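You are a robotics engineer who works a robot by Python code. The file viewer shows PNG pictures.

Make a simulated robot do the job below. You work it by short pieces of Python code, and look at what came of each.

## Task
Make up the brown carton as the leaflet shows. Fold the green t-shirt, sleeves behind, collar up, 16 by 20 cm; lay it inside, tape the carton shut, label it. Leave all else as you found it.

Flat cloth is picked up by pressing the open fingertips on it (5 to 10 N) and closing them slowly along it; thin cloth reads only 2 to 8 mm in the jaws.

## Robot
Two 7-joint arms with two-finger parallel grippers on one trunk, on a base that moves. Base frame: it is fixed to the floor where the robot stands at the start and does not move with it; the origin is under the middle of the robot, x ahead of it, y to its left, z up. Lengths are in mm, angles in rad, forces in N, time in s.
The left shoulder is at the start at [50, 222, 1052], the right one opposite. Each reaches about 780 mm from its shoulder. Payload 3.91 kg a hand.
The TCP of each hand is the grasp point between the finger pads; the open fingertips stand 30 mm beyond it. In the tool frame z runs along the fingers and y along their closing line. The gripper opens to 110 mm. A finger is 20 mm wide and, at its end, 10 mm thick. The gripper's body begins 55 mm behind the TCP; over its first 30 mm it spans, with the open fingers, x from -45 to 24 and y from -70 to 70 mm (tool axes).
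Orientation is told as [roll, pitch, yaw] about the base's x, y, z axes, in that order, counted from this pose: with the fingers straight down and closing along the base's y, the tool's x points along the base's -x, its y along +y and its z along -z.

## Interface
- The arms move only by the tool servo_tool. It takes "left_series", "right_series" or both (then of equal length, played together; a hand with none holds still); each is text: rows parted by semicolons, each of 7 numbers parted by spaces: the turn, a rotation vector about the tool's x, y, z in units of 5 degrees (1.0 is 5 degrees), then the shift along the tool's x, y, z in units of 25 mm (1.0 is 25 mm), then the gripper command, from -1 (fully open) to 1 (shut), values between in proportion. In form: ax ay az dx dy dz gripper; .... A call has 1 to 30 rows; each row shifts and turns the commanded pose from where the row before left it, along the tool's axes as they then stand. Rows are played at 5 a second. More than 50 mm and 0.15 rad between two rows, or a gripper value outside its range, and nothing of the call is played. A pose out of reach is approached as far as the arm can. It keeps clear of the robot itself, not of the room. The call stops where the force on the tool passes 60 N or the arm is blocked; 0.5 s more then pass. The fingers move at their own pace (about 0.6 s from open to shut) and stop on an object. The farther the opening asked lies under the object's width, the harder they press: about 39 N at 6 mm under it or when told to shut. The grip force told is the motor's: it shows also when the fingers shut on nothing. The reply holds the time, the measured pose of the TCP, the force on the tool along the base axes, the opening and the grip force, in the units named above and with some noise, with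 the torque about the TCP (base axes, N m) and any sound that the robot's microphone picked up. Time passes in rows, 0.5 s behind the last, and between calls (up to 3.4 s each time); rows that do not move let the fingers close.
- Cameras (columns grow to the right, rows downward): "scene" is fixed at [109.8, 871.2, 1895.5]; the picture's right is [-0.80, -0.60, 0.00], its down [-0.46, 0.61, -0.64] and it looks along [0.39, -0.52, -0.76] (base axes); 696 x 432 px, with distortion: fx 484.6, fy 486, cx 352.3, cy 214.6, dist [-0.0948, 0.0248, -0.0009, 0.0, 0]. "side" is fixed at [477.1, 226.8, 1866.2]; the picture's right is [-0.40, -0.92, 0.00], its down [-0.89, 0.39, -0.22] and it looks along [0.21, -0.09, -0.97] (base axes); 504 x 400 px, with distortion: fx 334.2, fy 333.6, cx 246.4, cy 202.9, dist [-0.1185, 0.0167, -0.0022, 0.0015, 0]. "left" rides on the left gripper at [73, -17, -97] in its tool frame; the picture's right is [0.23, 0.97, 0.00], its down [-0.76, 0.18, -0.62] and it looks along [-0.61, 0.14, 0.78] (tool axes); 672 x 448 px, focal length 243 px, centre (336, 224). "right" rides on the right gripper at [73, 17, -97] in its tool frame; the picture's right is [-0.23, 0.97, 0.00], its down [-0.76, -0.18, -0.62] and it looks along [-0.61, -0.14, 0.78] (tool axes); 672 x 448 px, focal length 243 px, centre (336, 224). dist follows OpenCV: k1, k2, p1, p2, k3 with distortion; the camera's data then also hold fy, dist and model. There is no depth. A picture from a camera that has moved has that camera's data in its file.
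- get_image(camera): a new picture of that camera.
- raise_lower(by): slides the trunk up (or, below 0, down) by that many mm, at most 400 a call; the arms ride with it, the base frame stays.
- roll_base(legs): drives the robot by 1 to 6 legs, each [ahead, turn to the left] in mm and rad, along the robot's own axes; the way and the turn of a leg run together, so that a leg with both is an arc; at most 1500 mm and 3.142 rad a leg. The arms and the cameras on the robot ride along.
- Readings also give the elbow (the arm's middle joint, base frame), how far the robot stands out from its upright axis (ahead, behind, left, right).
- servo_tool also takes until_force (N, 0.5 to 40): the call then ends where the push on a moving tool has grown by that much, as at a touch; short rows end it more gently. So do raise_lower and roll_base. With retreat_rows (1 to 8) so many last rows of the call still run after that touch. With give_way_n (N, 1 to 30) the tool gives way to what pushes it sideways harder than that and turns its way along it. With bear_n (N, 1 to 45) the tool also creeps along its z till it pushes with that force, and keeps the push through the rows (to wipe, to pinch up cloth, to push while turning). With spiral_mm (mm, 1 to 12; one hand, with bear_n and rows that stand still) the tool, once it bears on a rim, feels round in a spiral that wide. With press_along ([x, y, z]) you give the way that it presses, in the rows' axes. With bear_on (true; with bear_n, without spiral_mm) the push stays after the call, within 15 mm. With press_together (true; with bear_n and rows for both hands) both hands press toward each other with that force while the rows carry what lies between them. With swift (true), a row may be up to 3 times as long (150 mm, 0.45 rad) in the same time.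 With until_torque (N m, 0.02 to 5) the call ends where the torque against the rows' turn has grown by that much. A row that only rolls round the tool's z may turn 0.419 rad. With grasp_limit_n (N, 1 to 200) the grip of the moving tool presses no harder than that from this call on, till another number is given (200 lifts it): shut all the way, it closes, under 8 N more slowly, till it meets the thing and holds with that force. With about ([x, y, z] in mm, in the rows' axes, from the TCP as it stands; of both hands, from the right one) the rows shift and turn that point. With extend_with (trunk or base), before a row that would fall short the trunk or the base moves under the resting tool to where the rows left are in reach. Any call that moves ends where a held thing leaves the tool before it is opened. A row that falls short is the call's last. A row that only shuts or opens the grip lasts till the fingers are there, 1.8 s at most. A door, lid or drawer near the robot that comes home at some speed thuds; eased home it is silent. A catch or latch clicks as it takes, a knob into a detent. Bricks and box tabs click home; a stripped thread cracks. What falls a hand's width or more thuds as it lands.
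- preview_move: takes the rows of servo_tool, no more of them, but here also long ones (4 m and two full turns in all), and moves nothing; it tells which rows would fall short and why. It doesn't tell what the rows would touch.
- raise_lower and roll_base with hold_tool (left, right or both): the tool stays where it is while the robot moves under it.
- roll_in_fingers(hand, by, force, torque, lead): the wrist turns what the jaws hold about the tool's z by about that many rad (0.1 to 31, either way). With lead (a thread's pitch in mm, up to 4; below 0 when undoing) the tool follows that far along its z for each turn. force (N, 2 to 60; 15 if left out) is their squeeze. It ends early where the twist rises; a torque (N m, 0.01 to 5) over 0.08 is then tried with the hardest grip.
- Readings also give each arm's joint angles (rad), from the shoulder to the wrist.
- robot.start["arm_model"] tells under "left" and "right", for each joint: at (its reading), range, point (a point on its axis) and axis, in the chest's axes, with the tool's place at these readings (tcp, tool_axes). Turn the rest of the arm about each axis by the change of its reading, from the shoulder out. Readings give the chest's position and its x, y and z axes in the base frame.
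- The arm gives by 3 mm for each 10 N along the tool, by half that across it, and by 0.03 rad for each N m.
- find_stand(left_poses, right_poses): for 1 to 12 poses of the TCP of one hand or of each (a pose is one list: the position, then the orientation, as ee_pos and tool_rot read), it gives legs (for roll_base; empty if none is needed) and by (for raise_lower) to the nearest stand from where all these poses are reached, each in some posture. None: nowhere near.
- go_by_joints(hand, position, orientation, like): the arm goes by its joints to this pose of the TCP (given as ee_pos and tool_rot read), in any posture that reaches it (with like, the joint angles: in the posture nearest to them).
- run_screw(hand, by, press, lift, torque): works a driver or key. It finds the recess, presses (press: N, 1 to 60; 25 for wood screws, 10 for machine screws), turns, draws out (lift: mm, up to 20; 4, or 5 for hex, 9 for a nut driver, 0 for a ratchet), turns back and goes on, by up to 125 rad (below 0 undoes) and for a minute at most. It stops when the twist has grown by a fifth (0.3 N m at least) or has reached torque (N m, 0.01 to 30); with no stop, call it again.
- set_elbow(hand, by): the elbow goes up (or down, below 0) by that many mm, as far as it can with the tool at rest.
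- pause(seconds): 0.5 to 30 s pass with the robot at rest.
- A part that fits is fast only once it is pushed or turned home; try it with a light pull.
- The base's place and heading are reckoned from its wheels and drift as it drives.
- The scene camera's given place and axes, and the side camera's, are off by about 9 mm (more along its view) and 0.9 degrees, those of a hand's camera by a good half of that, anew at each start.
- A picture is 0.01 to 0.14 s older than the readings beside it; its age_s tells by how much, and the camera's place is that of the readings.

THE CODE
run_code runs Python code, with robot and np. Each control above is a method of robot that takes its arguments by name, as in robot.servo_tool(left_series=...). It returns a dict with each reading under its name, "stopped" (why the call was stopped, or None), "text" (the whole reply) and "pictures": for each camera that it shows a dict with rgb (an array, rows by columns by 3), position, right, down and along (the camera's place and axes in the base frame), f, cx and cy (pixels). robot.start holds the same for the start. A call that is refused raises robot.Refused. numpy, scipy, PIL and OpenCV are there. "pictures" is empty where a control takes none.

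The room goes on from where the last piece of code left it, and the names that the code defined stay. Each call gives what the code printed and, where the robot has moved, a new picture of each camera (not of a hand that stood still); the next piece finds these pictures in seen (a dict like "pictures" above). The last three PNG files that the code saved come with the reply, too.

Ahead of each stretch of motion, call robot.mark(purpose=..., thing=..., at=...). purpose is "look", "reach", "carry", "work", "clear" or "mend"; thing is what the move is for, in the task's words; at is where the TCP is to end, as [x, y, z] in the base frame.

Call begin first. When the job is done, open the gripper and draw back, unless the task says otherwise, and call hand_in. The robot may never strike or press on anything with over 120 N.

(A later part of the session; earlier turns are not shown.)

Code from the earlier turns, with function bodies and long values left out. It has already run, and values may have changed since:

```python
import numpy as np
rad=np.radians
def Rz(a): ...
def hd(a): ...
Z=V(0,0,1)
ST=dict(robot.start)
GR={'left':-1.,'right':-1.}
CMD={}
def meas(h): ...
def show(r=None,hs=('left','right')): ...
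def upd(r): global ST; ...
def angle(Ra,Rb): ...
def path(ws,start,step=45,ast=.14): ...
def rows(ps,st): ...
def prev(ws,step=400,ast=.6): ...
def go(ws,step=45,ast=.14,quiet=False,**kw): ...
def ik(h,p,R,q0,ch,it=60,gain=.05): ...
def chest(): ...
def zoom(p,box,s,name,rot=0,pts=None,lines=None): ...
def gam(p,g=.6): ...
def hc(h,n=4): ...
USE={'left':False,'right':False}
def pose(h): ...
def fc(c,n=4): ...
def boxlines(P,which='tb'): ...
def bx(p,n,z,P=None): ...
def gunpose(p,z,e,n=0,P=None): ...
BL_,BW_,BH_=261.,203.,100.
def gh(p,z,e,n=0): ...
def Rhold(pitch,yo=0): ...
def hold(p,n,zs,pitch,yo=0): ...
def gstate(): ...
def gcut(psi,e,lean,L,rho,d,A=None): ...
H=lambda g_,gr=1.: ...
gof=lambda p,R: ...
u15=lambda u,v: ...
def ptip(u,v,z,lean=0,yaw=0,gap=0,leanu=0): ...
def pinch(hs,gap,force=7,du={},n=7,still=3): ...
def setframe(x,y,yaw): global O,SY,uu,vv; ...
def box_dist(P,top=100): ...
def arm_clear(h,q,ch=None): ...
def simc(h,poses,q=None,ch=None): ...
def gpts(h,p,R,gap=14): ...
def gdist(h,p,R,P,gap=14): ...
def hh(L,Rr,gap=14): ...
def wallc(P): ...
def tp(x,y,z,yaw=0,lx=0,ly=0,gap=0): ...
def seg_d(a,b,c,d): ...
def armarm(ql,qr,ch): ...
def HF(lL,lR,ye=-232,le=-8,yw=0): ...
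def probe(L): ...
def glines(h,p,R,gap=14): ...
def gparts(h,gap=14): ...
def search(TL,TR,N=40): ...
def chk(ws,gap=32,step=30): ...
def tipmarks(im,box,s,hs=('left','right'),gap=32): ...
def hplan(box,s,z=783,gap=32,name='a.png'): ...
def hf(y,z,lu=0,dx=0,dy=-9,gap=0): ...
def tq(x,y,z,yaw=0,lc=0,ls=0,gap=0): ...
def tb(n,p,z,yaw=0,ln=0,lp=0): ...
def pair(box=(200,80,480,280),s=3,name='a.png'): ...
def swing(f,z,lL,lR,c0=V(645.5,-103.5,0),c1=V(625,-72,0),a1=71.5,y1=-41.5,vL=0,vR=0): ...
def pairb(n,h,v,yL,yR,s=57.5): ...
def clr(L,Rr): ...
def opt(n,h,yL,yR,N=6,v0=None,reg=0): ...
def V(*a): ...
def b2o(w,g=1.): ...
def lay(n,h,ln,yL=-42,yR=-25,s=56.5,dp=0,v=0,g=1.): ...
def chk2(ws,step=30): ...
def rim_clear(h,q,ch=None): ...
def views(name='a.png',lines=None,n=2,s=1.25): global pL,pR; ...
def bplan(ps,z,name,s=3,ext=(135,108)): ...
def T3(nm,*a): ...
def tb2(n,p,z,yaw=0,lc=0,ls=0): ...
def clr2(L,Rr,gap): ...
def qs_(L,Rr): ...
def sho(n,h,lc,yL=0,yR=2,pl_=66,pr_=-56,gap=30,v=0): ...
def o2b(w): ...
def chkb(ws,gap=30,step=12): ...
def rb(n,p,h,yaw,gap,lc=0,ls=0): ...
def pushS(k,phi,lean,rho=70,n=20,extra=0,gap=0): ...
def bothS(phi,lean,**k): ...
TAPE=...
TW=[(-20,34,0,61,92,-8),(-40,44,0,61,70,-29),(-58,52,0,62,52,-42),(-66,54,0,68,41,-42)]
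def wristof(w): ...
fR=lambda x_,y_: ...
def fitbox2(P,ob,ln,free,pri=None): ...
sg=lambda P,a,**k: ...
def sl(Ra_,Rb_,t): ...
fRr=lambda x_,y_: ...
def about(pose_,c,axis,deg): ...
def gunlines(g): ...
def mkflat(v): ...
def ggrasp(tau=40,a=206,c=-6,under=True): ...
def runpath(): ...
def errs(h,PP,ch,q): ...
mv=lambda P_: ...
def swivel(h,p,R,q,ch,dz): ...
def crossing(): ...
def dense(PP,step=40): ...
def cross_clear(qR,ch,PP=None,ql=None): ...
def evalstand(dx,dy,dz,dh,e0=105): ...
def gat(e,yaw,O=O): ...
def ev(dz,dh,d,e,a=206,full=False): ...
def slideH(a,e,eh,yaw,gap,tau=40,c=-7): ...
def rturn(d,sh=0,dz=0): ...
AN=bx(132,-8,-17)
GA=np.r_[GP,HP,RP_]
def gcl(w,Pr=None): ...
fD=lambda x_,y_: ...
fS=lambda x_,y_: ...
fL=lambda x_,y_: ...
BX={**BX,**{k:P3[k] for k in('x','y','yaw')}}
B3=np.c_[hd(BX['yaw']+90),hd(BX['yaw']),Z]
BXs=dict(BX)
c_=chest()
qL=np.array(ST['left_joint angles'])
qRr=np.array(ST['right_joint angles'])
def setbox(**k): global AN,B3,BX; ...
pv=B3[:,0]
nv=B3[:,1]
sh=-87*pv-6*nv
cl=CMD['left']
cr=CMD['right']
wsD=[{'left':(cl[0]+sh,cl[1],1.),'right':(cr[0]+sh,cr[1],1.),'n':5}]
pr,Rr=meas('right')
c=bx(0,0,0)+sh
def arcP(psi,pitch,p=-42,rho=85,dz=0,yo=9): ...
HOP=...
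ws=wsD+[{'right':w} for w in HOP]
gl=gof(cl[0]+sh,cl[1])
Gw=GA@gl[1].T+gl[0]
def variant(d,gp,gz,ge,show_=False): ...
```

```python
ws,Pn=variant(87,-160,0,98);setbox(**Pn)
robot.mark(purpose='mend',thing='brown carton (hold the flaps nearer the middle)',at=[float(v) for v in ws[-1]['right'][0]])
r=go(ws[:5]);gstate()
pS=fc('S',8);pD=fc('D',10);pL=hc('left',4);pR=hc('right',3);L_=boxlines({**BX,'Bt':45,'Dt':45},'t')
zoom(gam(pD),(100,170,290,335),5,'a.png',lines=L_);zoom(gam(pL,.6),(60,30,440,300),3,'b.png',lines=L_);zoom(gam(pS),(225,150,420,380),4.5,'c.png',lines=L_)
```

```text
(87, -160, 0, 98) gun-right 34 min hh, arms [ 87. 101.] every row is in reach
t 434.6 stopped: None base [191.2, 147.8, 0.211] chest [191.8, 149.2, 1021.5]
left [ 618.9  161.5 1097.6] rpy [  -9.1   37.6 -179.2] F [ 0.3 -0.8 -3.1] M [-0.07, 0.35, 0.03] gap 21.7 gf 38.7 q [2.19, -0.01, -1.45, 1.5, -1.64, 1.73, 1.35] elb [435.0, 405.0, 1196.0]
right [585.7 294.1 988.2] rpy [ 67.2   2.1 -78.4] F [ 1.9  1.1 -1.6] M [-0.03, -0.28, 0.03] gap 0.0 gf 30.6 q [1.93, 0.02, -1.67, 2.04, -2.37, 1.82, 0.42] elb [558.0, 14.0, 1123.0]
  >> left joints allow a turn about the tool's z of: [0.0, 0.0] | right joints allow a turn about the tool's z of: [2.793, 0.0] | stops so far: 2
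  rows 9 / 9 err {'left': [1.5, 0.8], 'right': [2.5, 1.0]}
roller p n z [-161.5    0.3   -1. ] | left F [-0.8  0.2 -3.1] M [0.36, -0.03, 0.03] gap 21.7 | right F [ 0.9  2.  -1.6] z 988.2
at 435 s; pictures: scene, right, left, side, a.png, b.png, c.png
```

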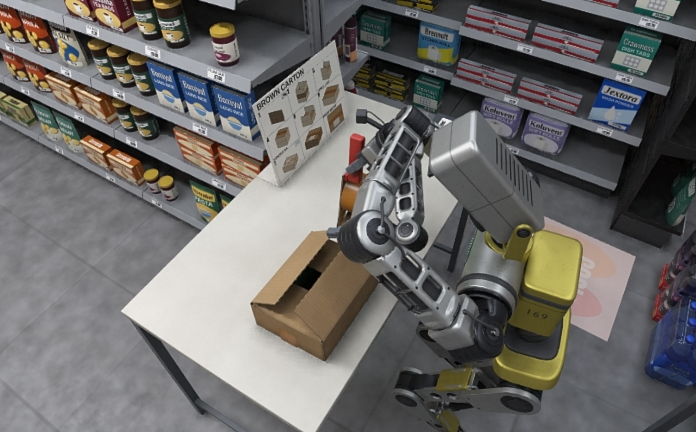

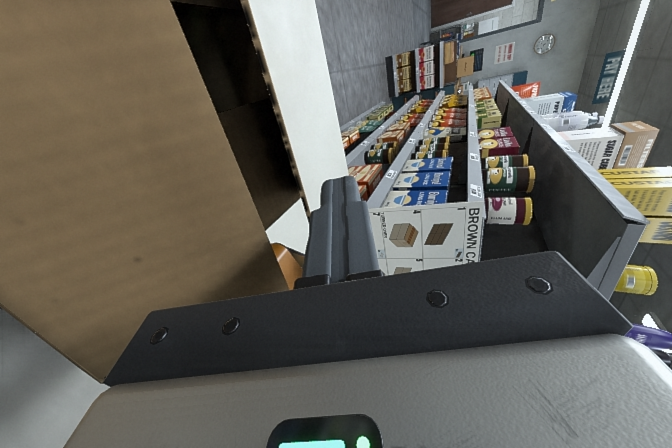

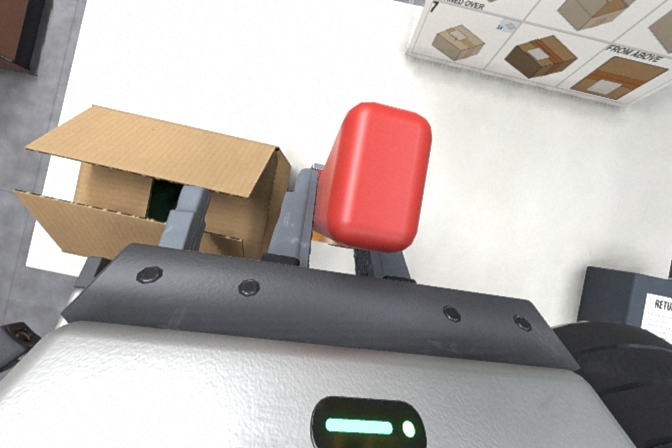

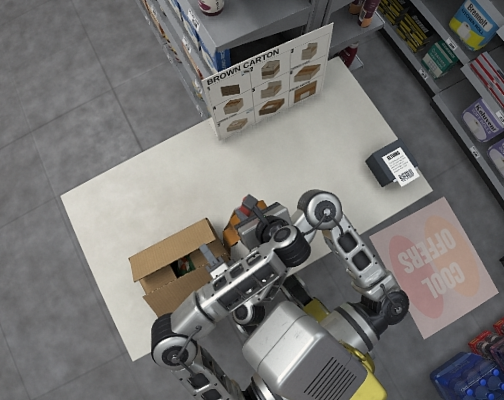

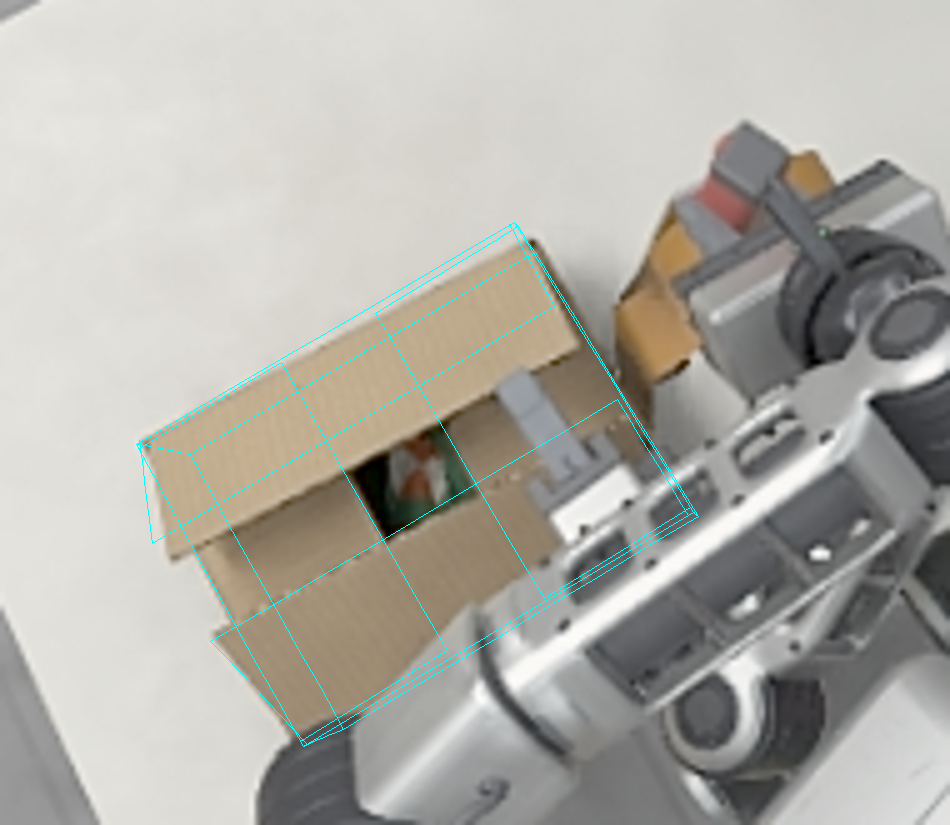

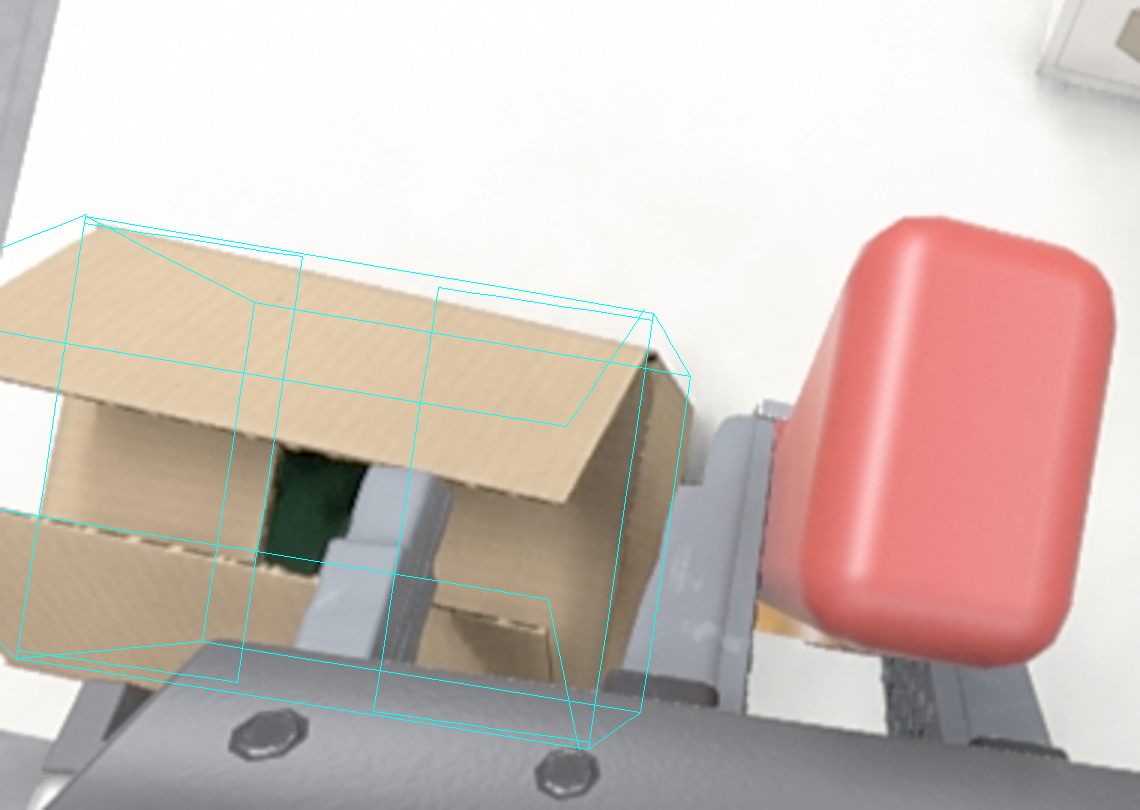

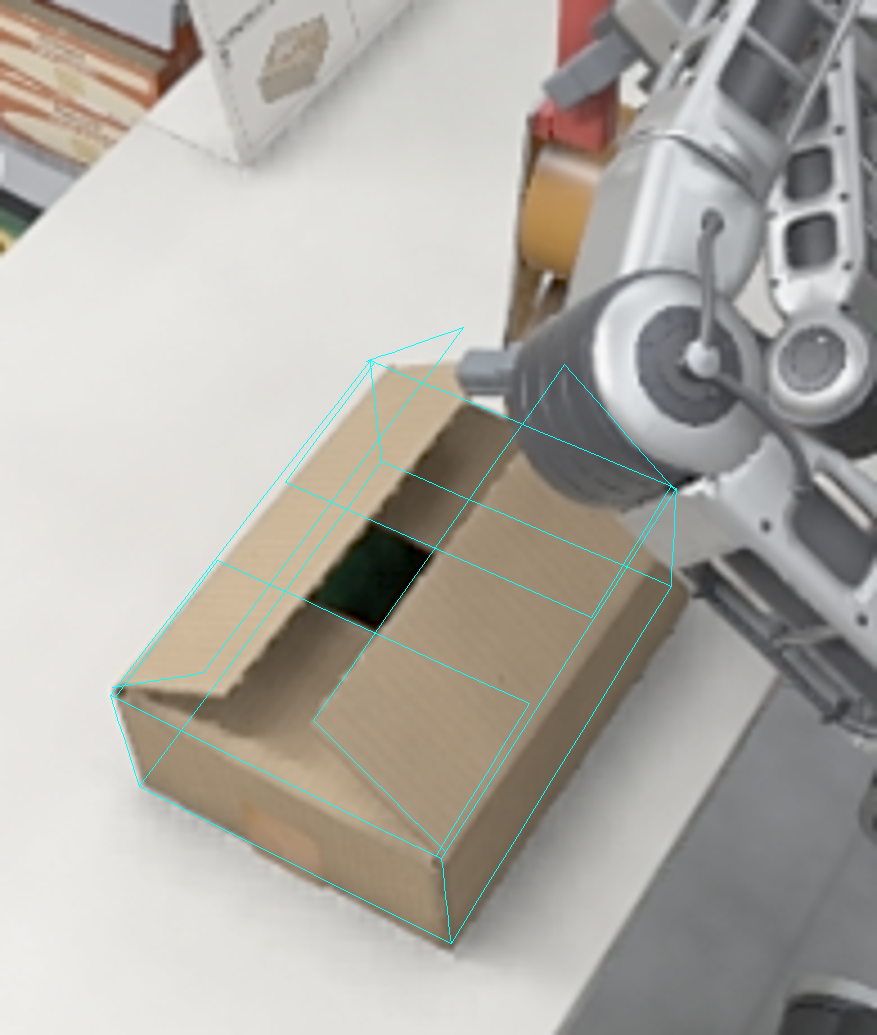

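```python
ob=[(pL,'BCu',fL(656,352)),(pL,'BCl',fL(692,410)),(pL,'ABu',fL(98,226)),(pL,'Bt1',fL(565,502)),(pL,'Bt0',(26,148.5)),(pL,'Dt1',(16,189.5)),(pL,'Dt0',fL(548,632)),
    (pD,'BCu',fD(537,238)),(pD,'ABu',fD(141,441)),(pD,'Bt0',fD(171,560)),(pD,'Bt1',fD(579,351)),(pD,'Dt1',fD(212,636)),(pS,'BCu',fS(388,365)),(pS,'DAl',fS(452,950)),(pS,'ABl',fS(141,786)),(pS,'Bt0',fS(226,697))]
P3=fitbox2({**BX,'Bt':55,'Dt':45},ob,[],['x','y','yaw','th','Bt','Dt'],dict(Dt=10,Bt=10,th=2))
setbox(**{k:P3[k] for k in('x','y','yaw')});gstate()
HOP2=[hold(-52,22,78,23,8),arcP(56,27,dz=12,yo=9),arcP(62,32,dz=1,yo=9),arcP(69,35,yo=10),arcP(76,36,yo=11),arcP(83,36,yo=11),arcP(90,36,dz=-1,yo=11)]
ws=[{'right':HOP2[0],'left':gh(-158,0,98,0),'n':2}]+[{'right':w,'n':2 if i>0 else 1} for i,w in enumerate(HOP2[1:])]
prev(ws);print(chk(ws,10))
```

```text
{'x': 591.9, 'y': 382.3, 'yaw': 3.4, 'th': 92.1, 'Bt': 54.7, 'Dt': 49.8}
res [ 0.3 -0.2  0.4 -1.4 -0.9 -0.8  0.3  1.6 -2.1 -0.2 -2.8 -0.7  1.4 -0.6 -0.3  0.8  0.9  0.4  0.2  0.8  0.6  0.1  0.5 -0.4  2.3  0.2  0.1 -0.1  1.6 -1.1  0.8
 -0.1]
roller p n z [-159.6   19.4   -1. ] | left F [-0.8  0.3 -3.1] M [0.35, -0.05, 0.03] gap 21.7 | right F [ 1.   2.  -1.6] z 988.2
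7 rows: left hand would fall short: row 1 (row 1: the arm would meet the other arm; short by 13.0 mm and 0.035 rad; the last pose is in reach with the trunk moved by -50.0 mm; with extend_with the robot looks for a place from which the rows are in reach)
[ 93.  88. 150.   4.]
at 435 s; pictures: scene, side
```

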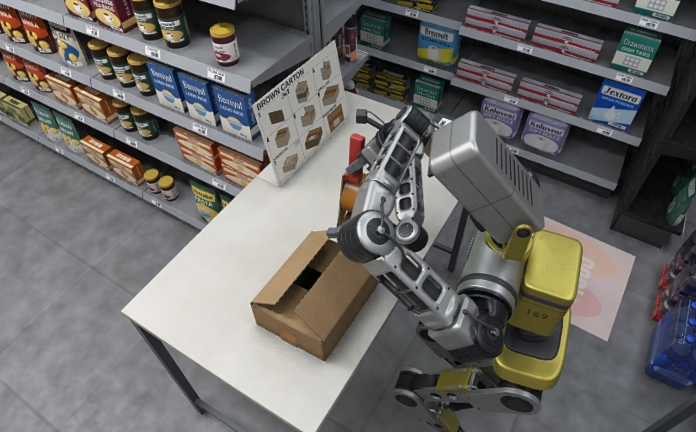

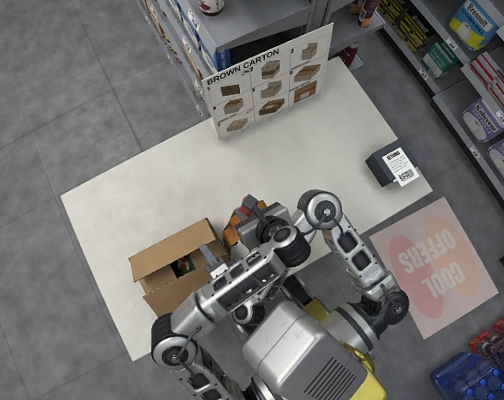

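```python
ws=[{'right':HOP2[0]}]+[{'right':w,'n':2 if i>0 else 1} for i,w in enumerate(HOP2[1:])]
rp=prev(ws)
if 'every row' in rp['text']:
    r=go(ws);gstate()
    pS=fc('S',8);pD=fc('D',10);pL=hc('left',4);pR=hc('right',3);L_=boxlines({**BX,'Bt':90,'Dt':84},'t')
    zoom(gam(pD),(100,170,290,335),5,'a.png',lines=L_);zoom(gam(pL,.6),(60,30,440,300),3,'b.png',lines=L_);zoom(gam(pS),(225,150,420,380),4.5,'c.png',lines=L_)
```

```text
7 rows: every row is in reach
t 437.7 stopped: None base [191.2, 147.8, 0.211] chest [191.5, 149.1, 1020.8]
right [597.1 334.7 909.8] rpy [ 53.8   6.4 -77.8] F [ 2.9  3.  10.5] M [-0.56, 0.14, 0.06] gap 0.0 gf 30.0 q [1.71, -0.02, -1.68, 1.85, -2.38, 1.65, 0.38] elb [569.0, 30.0, 1060.0]
  >> right joints allow a turn about the tool's z of: [2.967, -0.698] | heard: snap | stops so far: 2
  rows 12 / 12 err {'right': [2.0, 0.7]}
roller p n z [-159.7   19.6   -0.9] | left F [-1.4  0.2 -2.8] M [0.28, 0.06, 0.1] gap 21.7 | right F [ 2.8  3.1 10.5] z 909.8
at 438 s; pictures: scene, right, side, a.png, b.png, c.png
```

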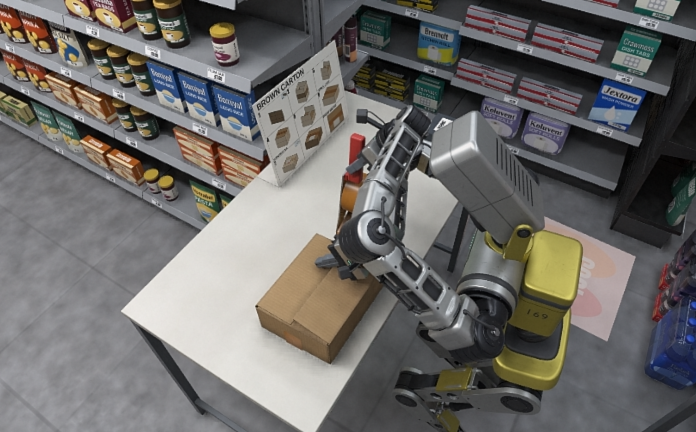

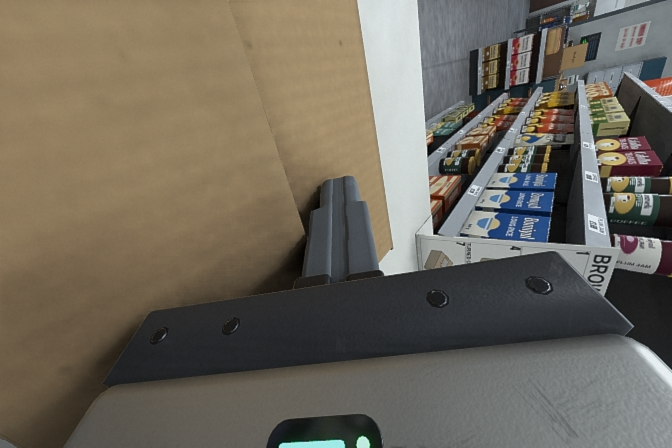

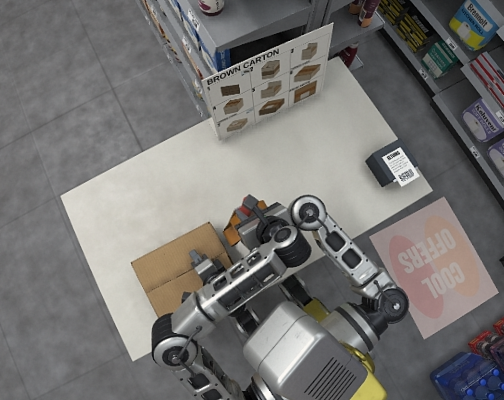

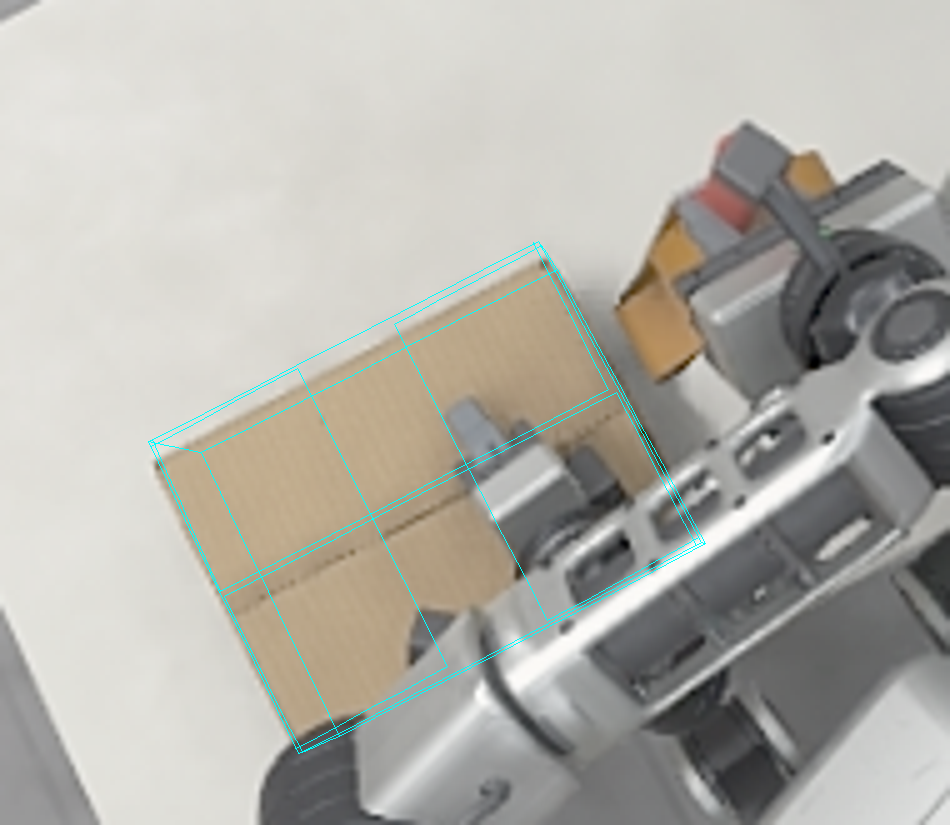

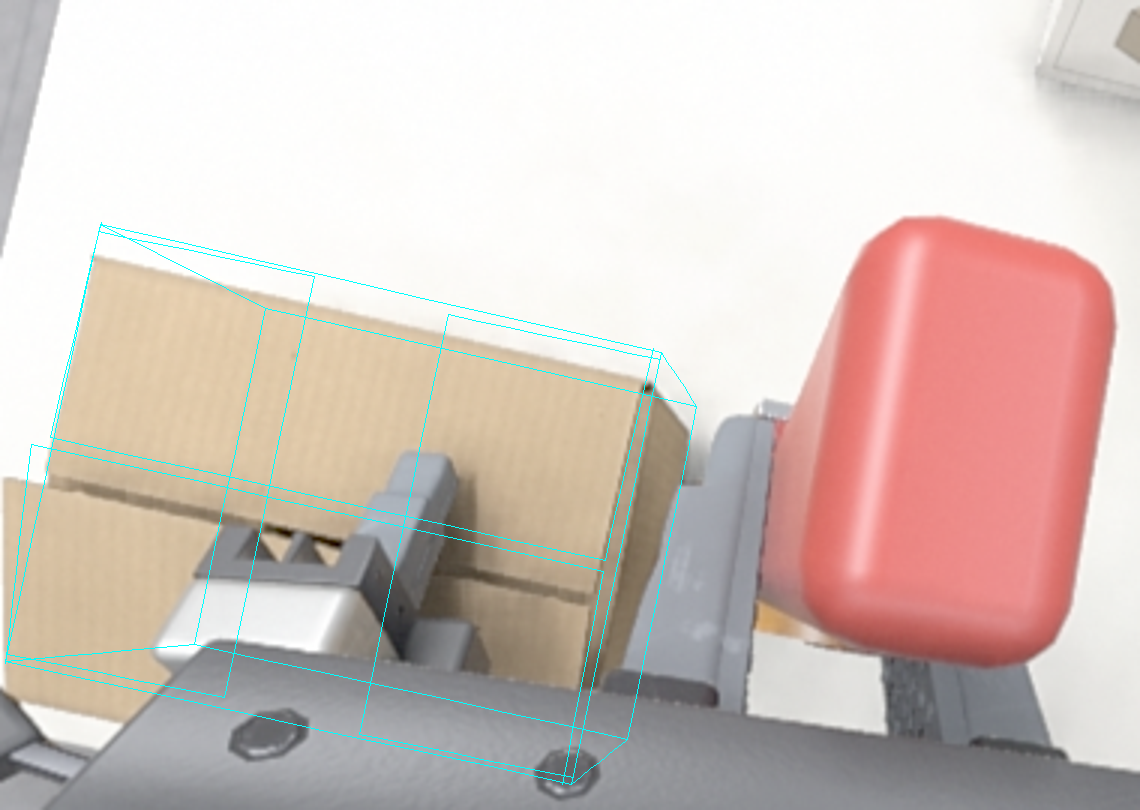

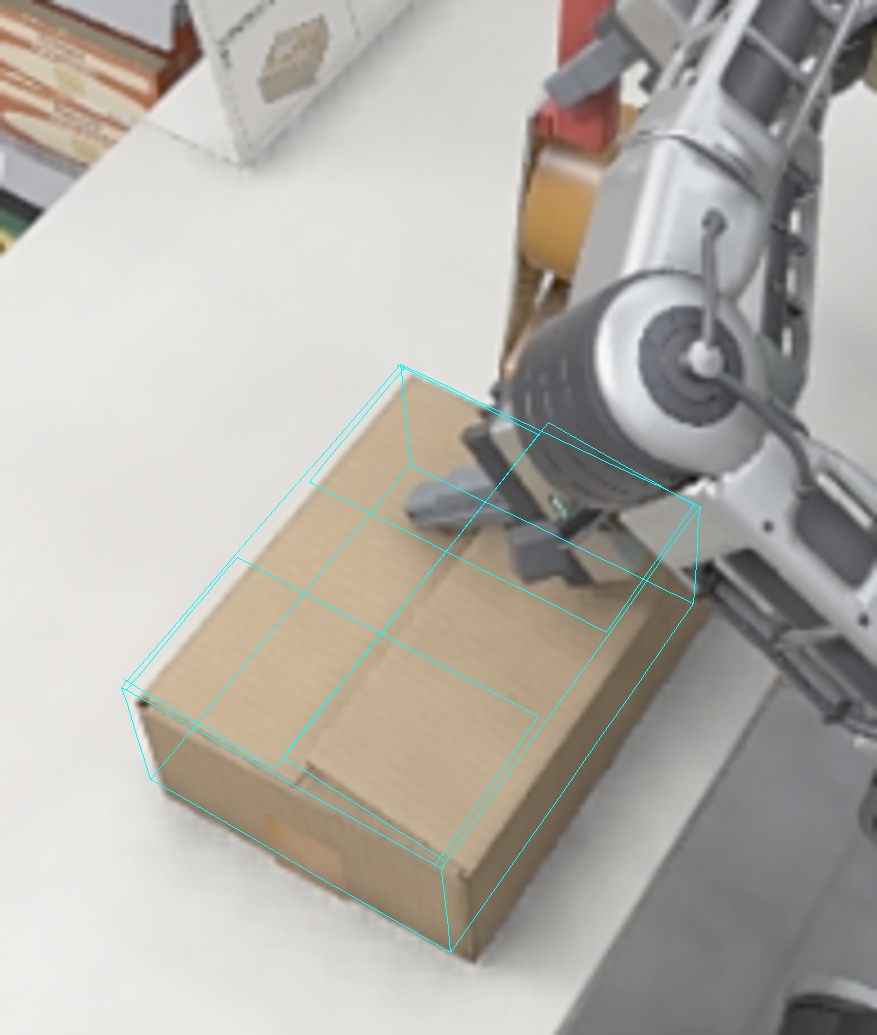

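```python
pL=hc('left',10);pD=fc('D',16)
ob=[(pL,'BCu',fL(653,384)),(pL,'ABu',fL(94,257)),(pL,'Bt1',fL(589,594)),(pL,'Dt1',fL(4,477)),(pL,'Dt0',fL(588,604)),(pR,'BCu',(393,250)),
    (pD,'BCu',fD(550,260)),(pD,'ABu',fD(154,464)),(pS,'BCu',fS(412,376)),(pS,'ABu',fS(137,703)),(pS,'DAl',fS(475,960)),(pS,'DAu',fS(468,874)),(pS,'Dt1',fS(307,762))]
P3=fitbox2({**BX,'Bt':90,'Dt':80,'x':578},ob,[(pR,'Dt0','Dt1',[(231,2),(303,228)])],['x','y','yaw','th','Bt','Dt'],dict(Dt=10,Bt=2,th=2))
setbox(**{k:P3[k] for k in('x','y','yaw','Dt')},Bt=90);gstate()
pr,Rr=meas('right');print('tip',((pr+25*Rr[:,2]-6*Z-bx(0,0,0))@B3).round(1))
for pitch in(36,32,29,26):
    w=about((pr,Rr),pr+25*Rr[:,2]-6*Z,B3[:,0],pitch-36);q_=(gpts('right',*w,0)-bx(0,0,0))@B3;m=(q_[:,1]<-25)&(q_[:,1]>-105);print(pitch,'body low',q_[m][q_[m,2].argmin()].round(),np.degrees(np.arcsin(-w[1][2,2])).round())
zoom(gam(pL,.6),(225,150,325,270),8,'a.png');zoom(gam(pD,.6),(200,190,260,260),13,'b.png');zoom(gam(pS,.7),(310,170,370,260),10,'c.png')
```

```text
{'x': 577.5, 'y': 380.9, 'yaw': 3.1, 'th': 91.8, 'Bt': 88.4, 'Dt': 78.5}
res [ 0.1 -0.1 -0.6 -1.3  1.6 -0.6 -0.4 -0.5  1.6  1.7 -0.9 -1.3 -0.2  0.6  0.7 -0.3  2.  -0.4  0.9 -0.9 -0.4  0.7 -0.6  1.1  0.1 -0.7  1.2 -1.1]
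roller p n z [-159.    34.9   -0.9] | left F [-1.4  0.2 -2.8] M [0.28, 0.06, 0.1] gap 21.7 | right F [ 2.8  3.1 10.5] z 909.8
tip [-42.4  36.7   6.4]
36 body low [-81. -55.  13.] 36.0
32 body low [-81. -55.   7.] 32.0
29 body low [-81. -55.   2.] 29.0
26 body low [-81. -55.  -3.] 26.0
at 438 s; pictures: a.png, b.png, c.png
```

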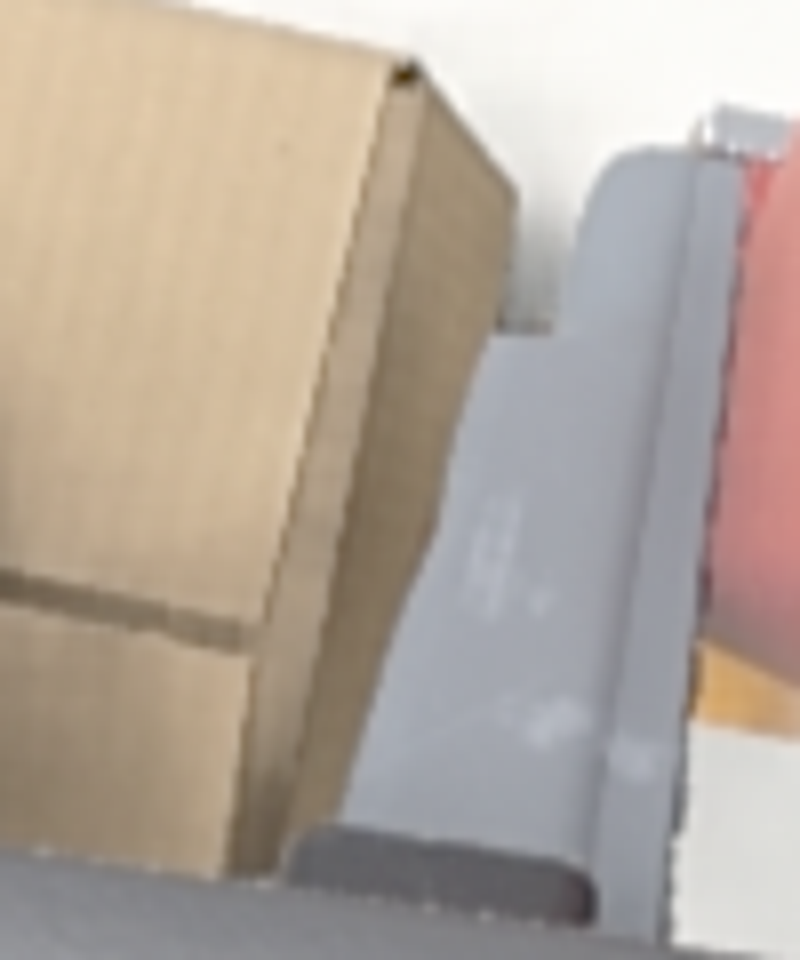

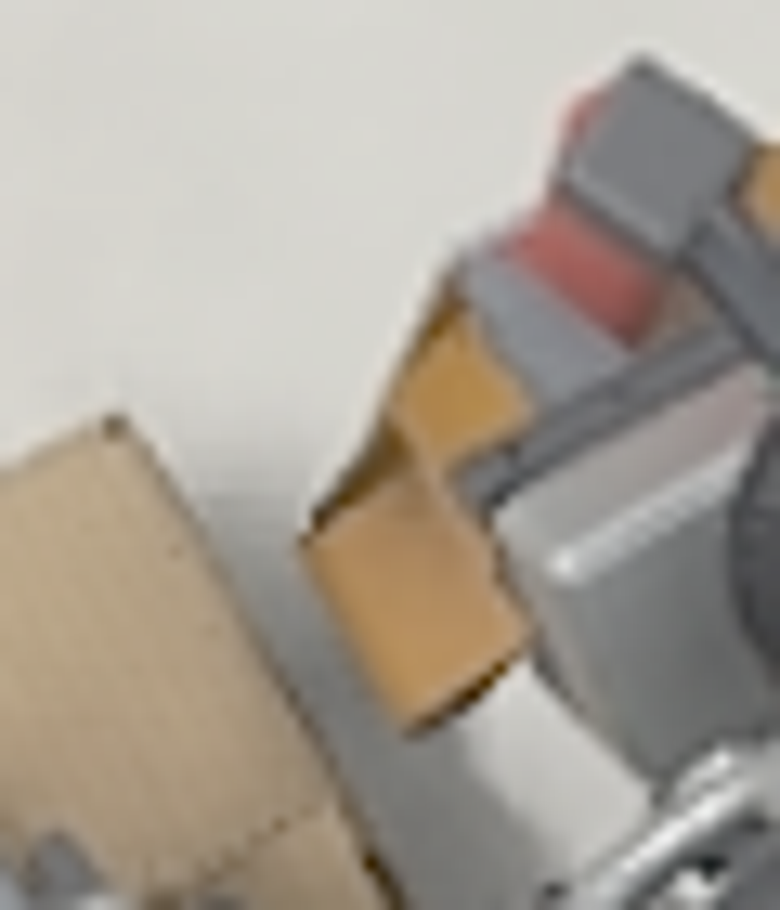

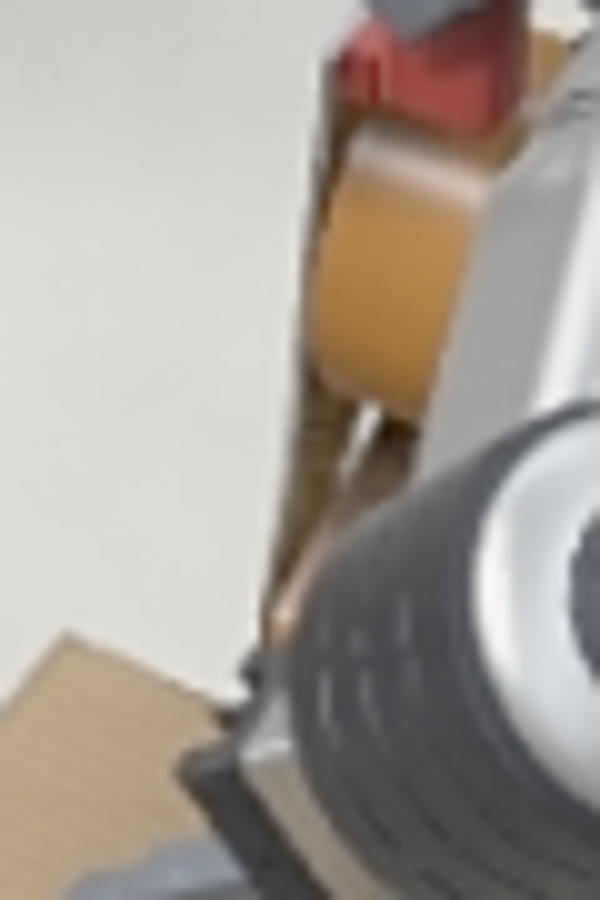

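```python
cr=CMD['right'];piv=cr[0]+25*cr[1][:,2]-6*Z
w=about(cr,piv,B3[:,0],-4.8)
robot.mark(purpose='work',thing='steady the carton for taping',at=[float(v) for v in w[0]])
r=go([{'right':(*w,1.),'n':2}])
r=upd(robot.set_elbow(hand='right',by=-200));show(r,hs=['right']);USE['right']=False
wsT=[{'left':gh(-160,-30,103,12)},{'left':gh(-153,-58,105,1)},{'left':gh(-133.5,-58,105,0),'n':4},{'left':(None,),'n':2}]
prev(wsT+[{'left':gh(-134,-5,105,0)},{'left':gh(-130,20,98,0)},{'left':gh(-118,11,92,0)}])
for w in [(-143,-58,105,0),(-130,16.5,97,0),(-118,12,92,0),(-108,12,92,0)]: print(w,gcl(w))
pS=fc('S',8);pD=fc('D',10);pL=hc('left',4);pR=hc('right',3);L_=boxlines({**BX,'Bt':90,'Dt':88},'t')
zoom(gam(pL,.6),(60,30,440,300),3,'b.png',lines=L_);zoom(gam(pS),(225,150,420,380),4.5,'c.png',lines=L_)
```

```text
t 438.4 stopped: None base [191.2, 147.8, 0.211] chest [191.4, 149.1, 1020.8]
right [595.2 334.5 908.2] rpy [ 58.3   5.8 -77.1] F [ 4.5  1.9 10.8] M [-0.32, 0.12, 0.14] gap 0.0 gf 29.9 q [1.72, -0.04, -1.72, 1.87, -2.46, 1.68, 0.42] elb [567.0, 35.0, 1061.0]
  >> right joints allow a turn about the tool's z of: [2.967, -0.524] | stops so far: 2
  rows 2 / 2 err {'right': [2.0, 1.0]}
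t 439.5 stopped: None base [191.2, 147.8, 0.211] chest [191.5, 149.1, 1021.7]
right [595.1 334.3 908.1] rpy [ 58.3   5.8 -77. ] F [ 4.2  1.9 10.3] M [-0.34, 0.06, -0.16] gap 0.0 gf 29.7 q [1.3, -0.04, -1.42, 1.88, -2.84, 1.88, 0.03] elb [560.0, 33.0, 945.0]
  >> right hand out of reach, approached as far as the arm can: row 1 | stops so far: 2
7 rows: left hand would fall short: row 7 (row 7: the arm would meet the robot's body; short by 17.0 mm and 0.052 rad; another posture of the arm reaches the last pose; with extend_with the robot looks for a place from which the rows are in reach)
(-143, -58, 105, 0) (75, (136, 96), 0)
(-130, 16.5, 97, 0) (23, (212, 115), 0)
(-118, 12, 92, 0) (18, (207, 103), 0)
(-108, 12, 92, 0) (15, (206, 99), 0)
at 439 s; pictures: scene, right, side, b.png, c.png
```

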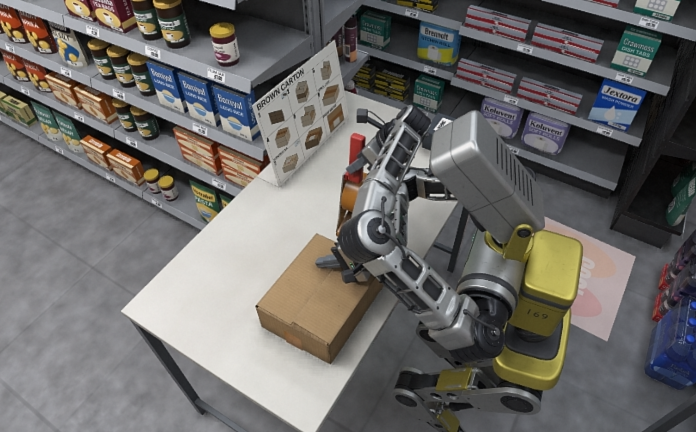

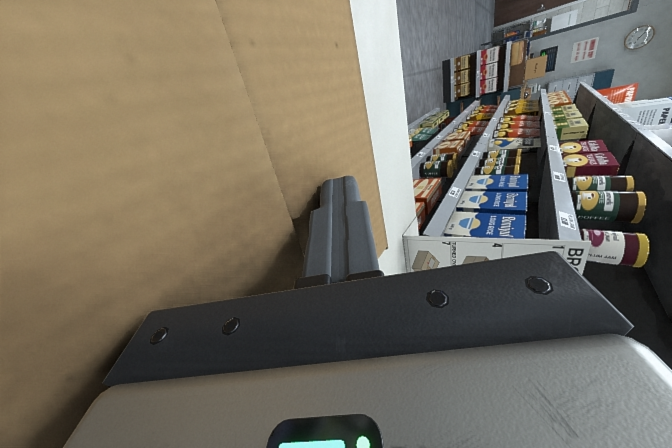

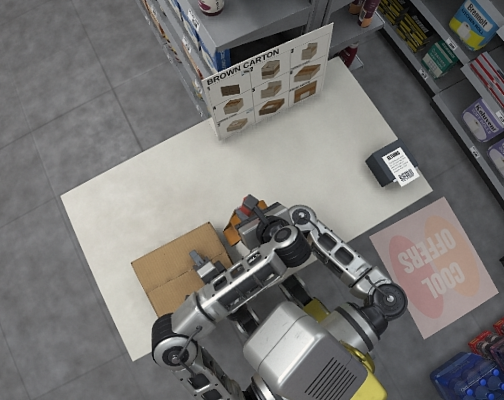

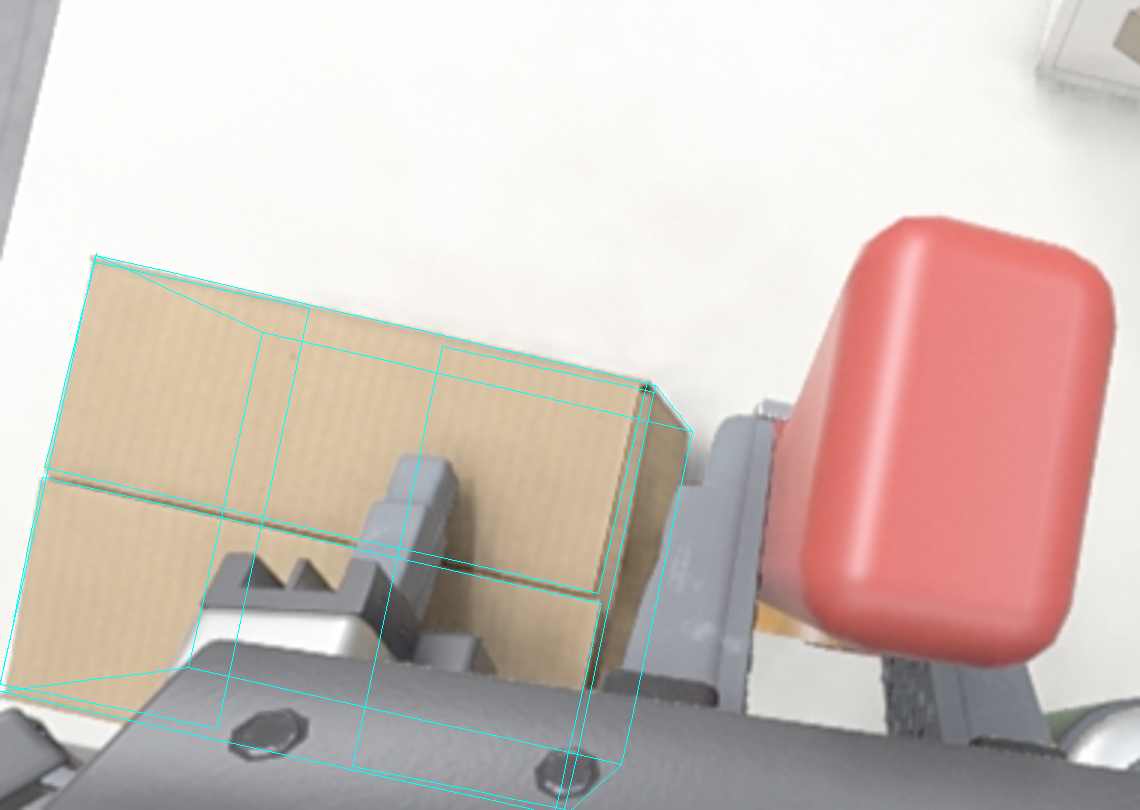

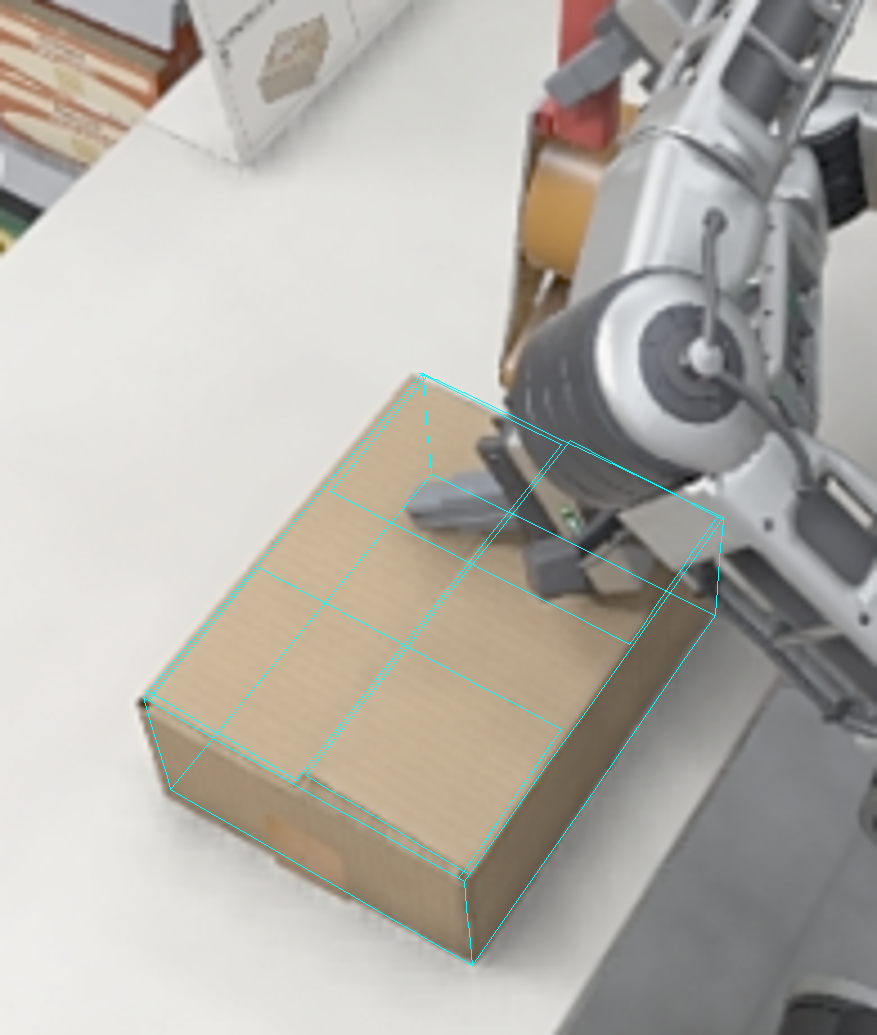

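```python
BXs=dict(BX)
def pvf(h,L):
    st={h:(*pose(h),GR[h])};ps=path([{h:w} for w in L],st,400,.6)
    t=robot.preview_move(**{h+'_series':rows(ps[h],st[h])})['text'];return f'{len(ps[h])} rows: '+t[:330]
RUN=[(-140,-58,105),(-140,4,103),(-130,16.5,97),(-118,10.5,90),(-80,11,80),(-40,11,72),(40,10.6,64),(110,9.8,55),(120,20,30),(136,18,24),(150,1,23),(141,-15,24),(166,-42,26,3)]
for dn in(0,20,35):
    c=bx(0,dn,0,BXs);setbox(x=c[0],y=c[1])
    print(dn,pvf('left',[gh(*w) for w in RUN]+[H(gcut(*w)) for w in TW]))
setbox(**BXs)
```

```text
0 17 rows: left hand would fall short: row 4, 5, 14, 15, 16, 17 (row 4: the arm would meet the robot's body; short by 25.0 mm and 0.087 rad; no clear posture reaches the last pose from here; it does with the base 100.0 mm ahead and 0.0 to the left; it does with the tool turned by [0.349, -0.279, 0.262] rad about the base axes; with extend_
20 17 rows: left hand would fall short: row 14, 15, 16, 17 (row 14: the arm is stretched; short by 21.0 mm and 0.14 rad; no clear posture reaches the last pose from here; it does with the base 100.0 mm ahead and 0.0 to the left; with extend_with the robot looks for a place from which the rows are in reach)
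35 17 rows: left hand would fall short: row 14, 15, 16, 17 (row 14: the arm is stretched; short by 29.0 mm and 0.192 rad; no clear posture reaches the last pose from here; it does with the base 100.0 mm ahead and 0.0 to the left and the trunk moved by 150.0; with extend_with the robot looks for a place from which the rows are in reach)
at 439 s; pictures: scene, side
```

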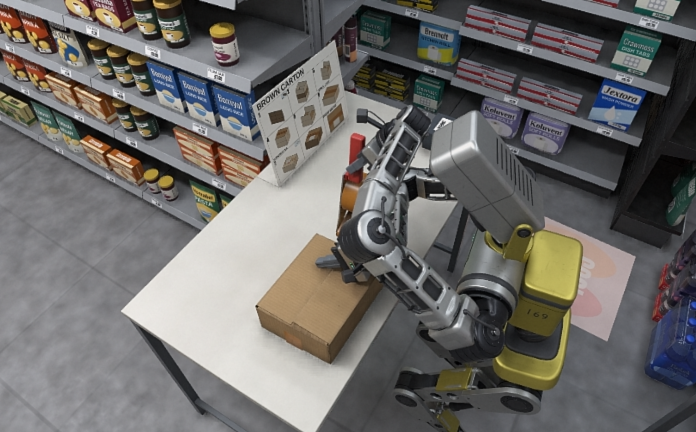

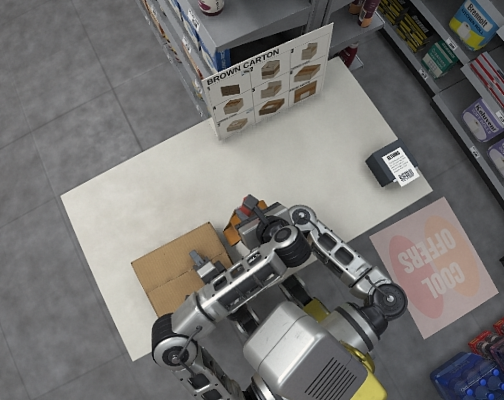

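```python
pr,Rr=meas('right');Q=Rz(3.5);c0=bx(0,0,0);sh=19*B3[:,1]
pr=pr-2.2*Z
Rn=(c0+Q@(pr-c0)+sh,Q@Rr,1.);c=c0+sh;setbox(x=c[0],y=c[1],yaw=BX['yaw']+3.5)
USE['right']=False;USE['left']=True
ws=[{'right':Rn,'left':gh(-162,-28,103,6),'n':3},{'left':gh(-155,-58,105,0),'n':2}]
rp=prev(ws)
if 'every row' in rp['text']:
    robot.mark(purpose='carry',thing='tape gun',at=[float(v) for v in gh(-143,-58,105,0)[0]])
    r=go(ws);gstate();USE['right']=True
    pS=fc('S',8);pD=fc('D',10);pL=hc('left',6);pR=hc('right',3);L_=boxlines({**BX,'Bt':90,'Dt':88},'t')
    zoom(gam(pD),(100,170,290,335),5,'a.png',lines=L_);zoom(gam(pL,.6),(60,30,440,300),3,'b.png',lines=L_);zoom(gam(pS),(225,150,420,380),4.5,'c.png',lines=L_)
```

```text
2 rows: every row is in reach
t 440.8 stopped: None base [191.2, 147.8, 0.211] chest [190.7, 149.0, 1021.7]
left [ 614.8  137.1 1030.9] rpy [-18.4  36.5 174.9] F [-1.  -1.1  1.7] M [0.44, 0.17, 0.35] gap 22.0 gf 39.0 q [2.13, -0.13, -1.56, 1.52, -1.69, 1.73, 1.42] elb [449.0, 371.0, 1176.0]
right [613.1 336.7 907.5] rpy [ 58.3   5.7 -73.6] F [-2.9  0.9 13.1] M [-0.42, 0.11, 0.08] gap 0.0 gf 29.7 q [1.38, 0.02, -1.47, 1.86, -2.76, 1.74, 0.05] elb [570.0, 17.0, 967.0]
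  >> left joints allow a turn about the tool's z of: [4.363, -1.571] | right joints allow a turn about the tool's z of: [2.967, -0.524] | stops so far: 2
  rows 5 / 5 err {'left': [1.2, 0.6], 'right': [4.1, 0.1]}
roller p n z [-155.8   -0.4  -57.8] | left F [-1.  -1.1  1.7] M [0.12, 0.46, 0.35] gap 22.0 | right F [ 1.2 -2.8 13.1] z 907.5
at 441 s; pictures: scene, right, left, side, a.png, b.png, c.png
```

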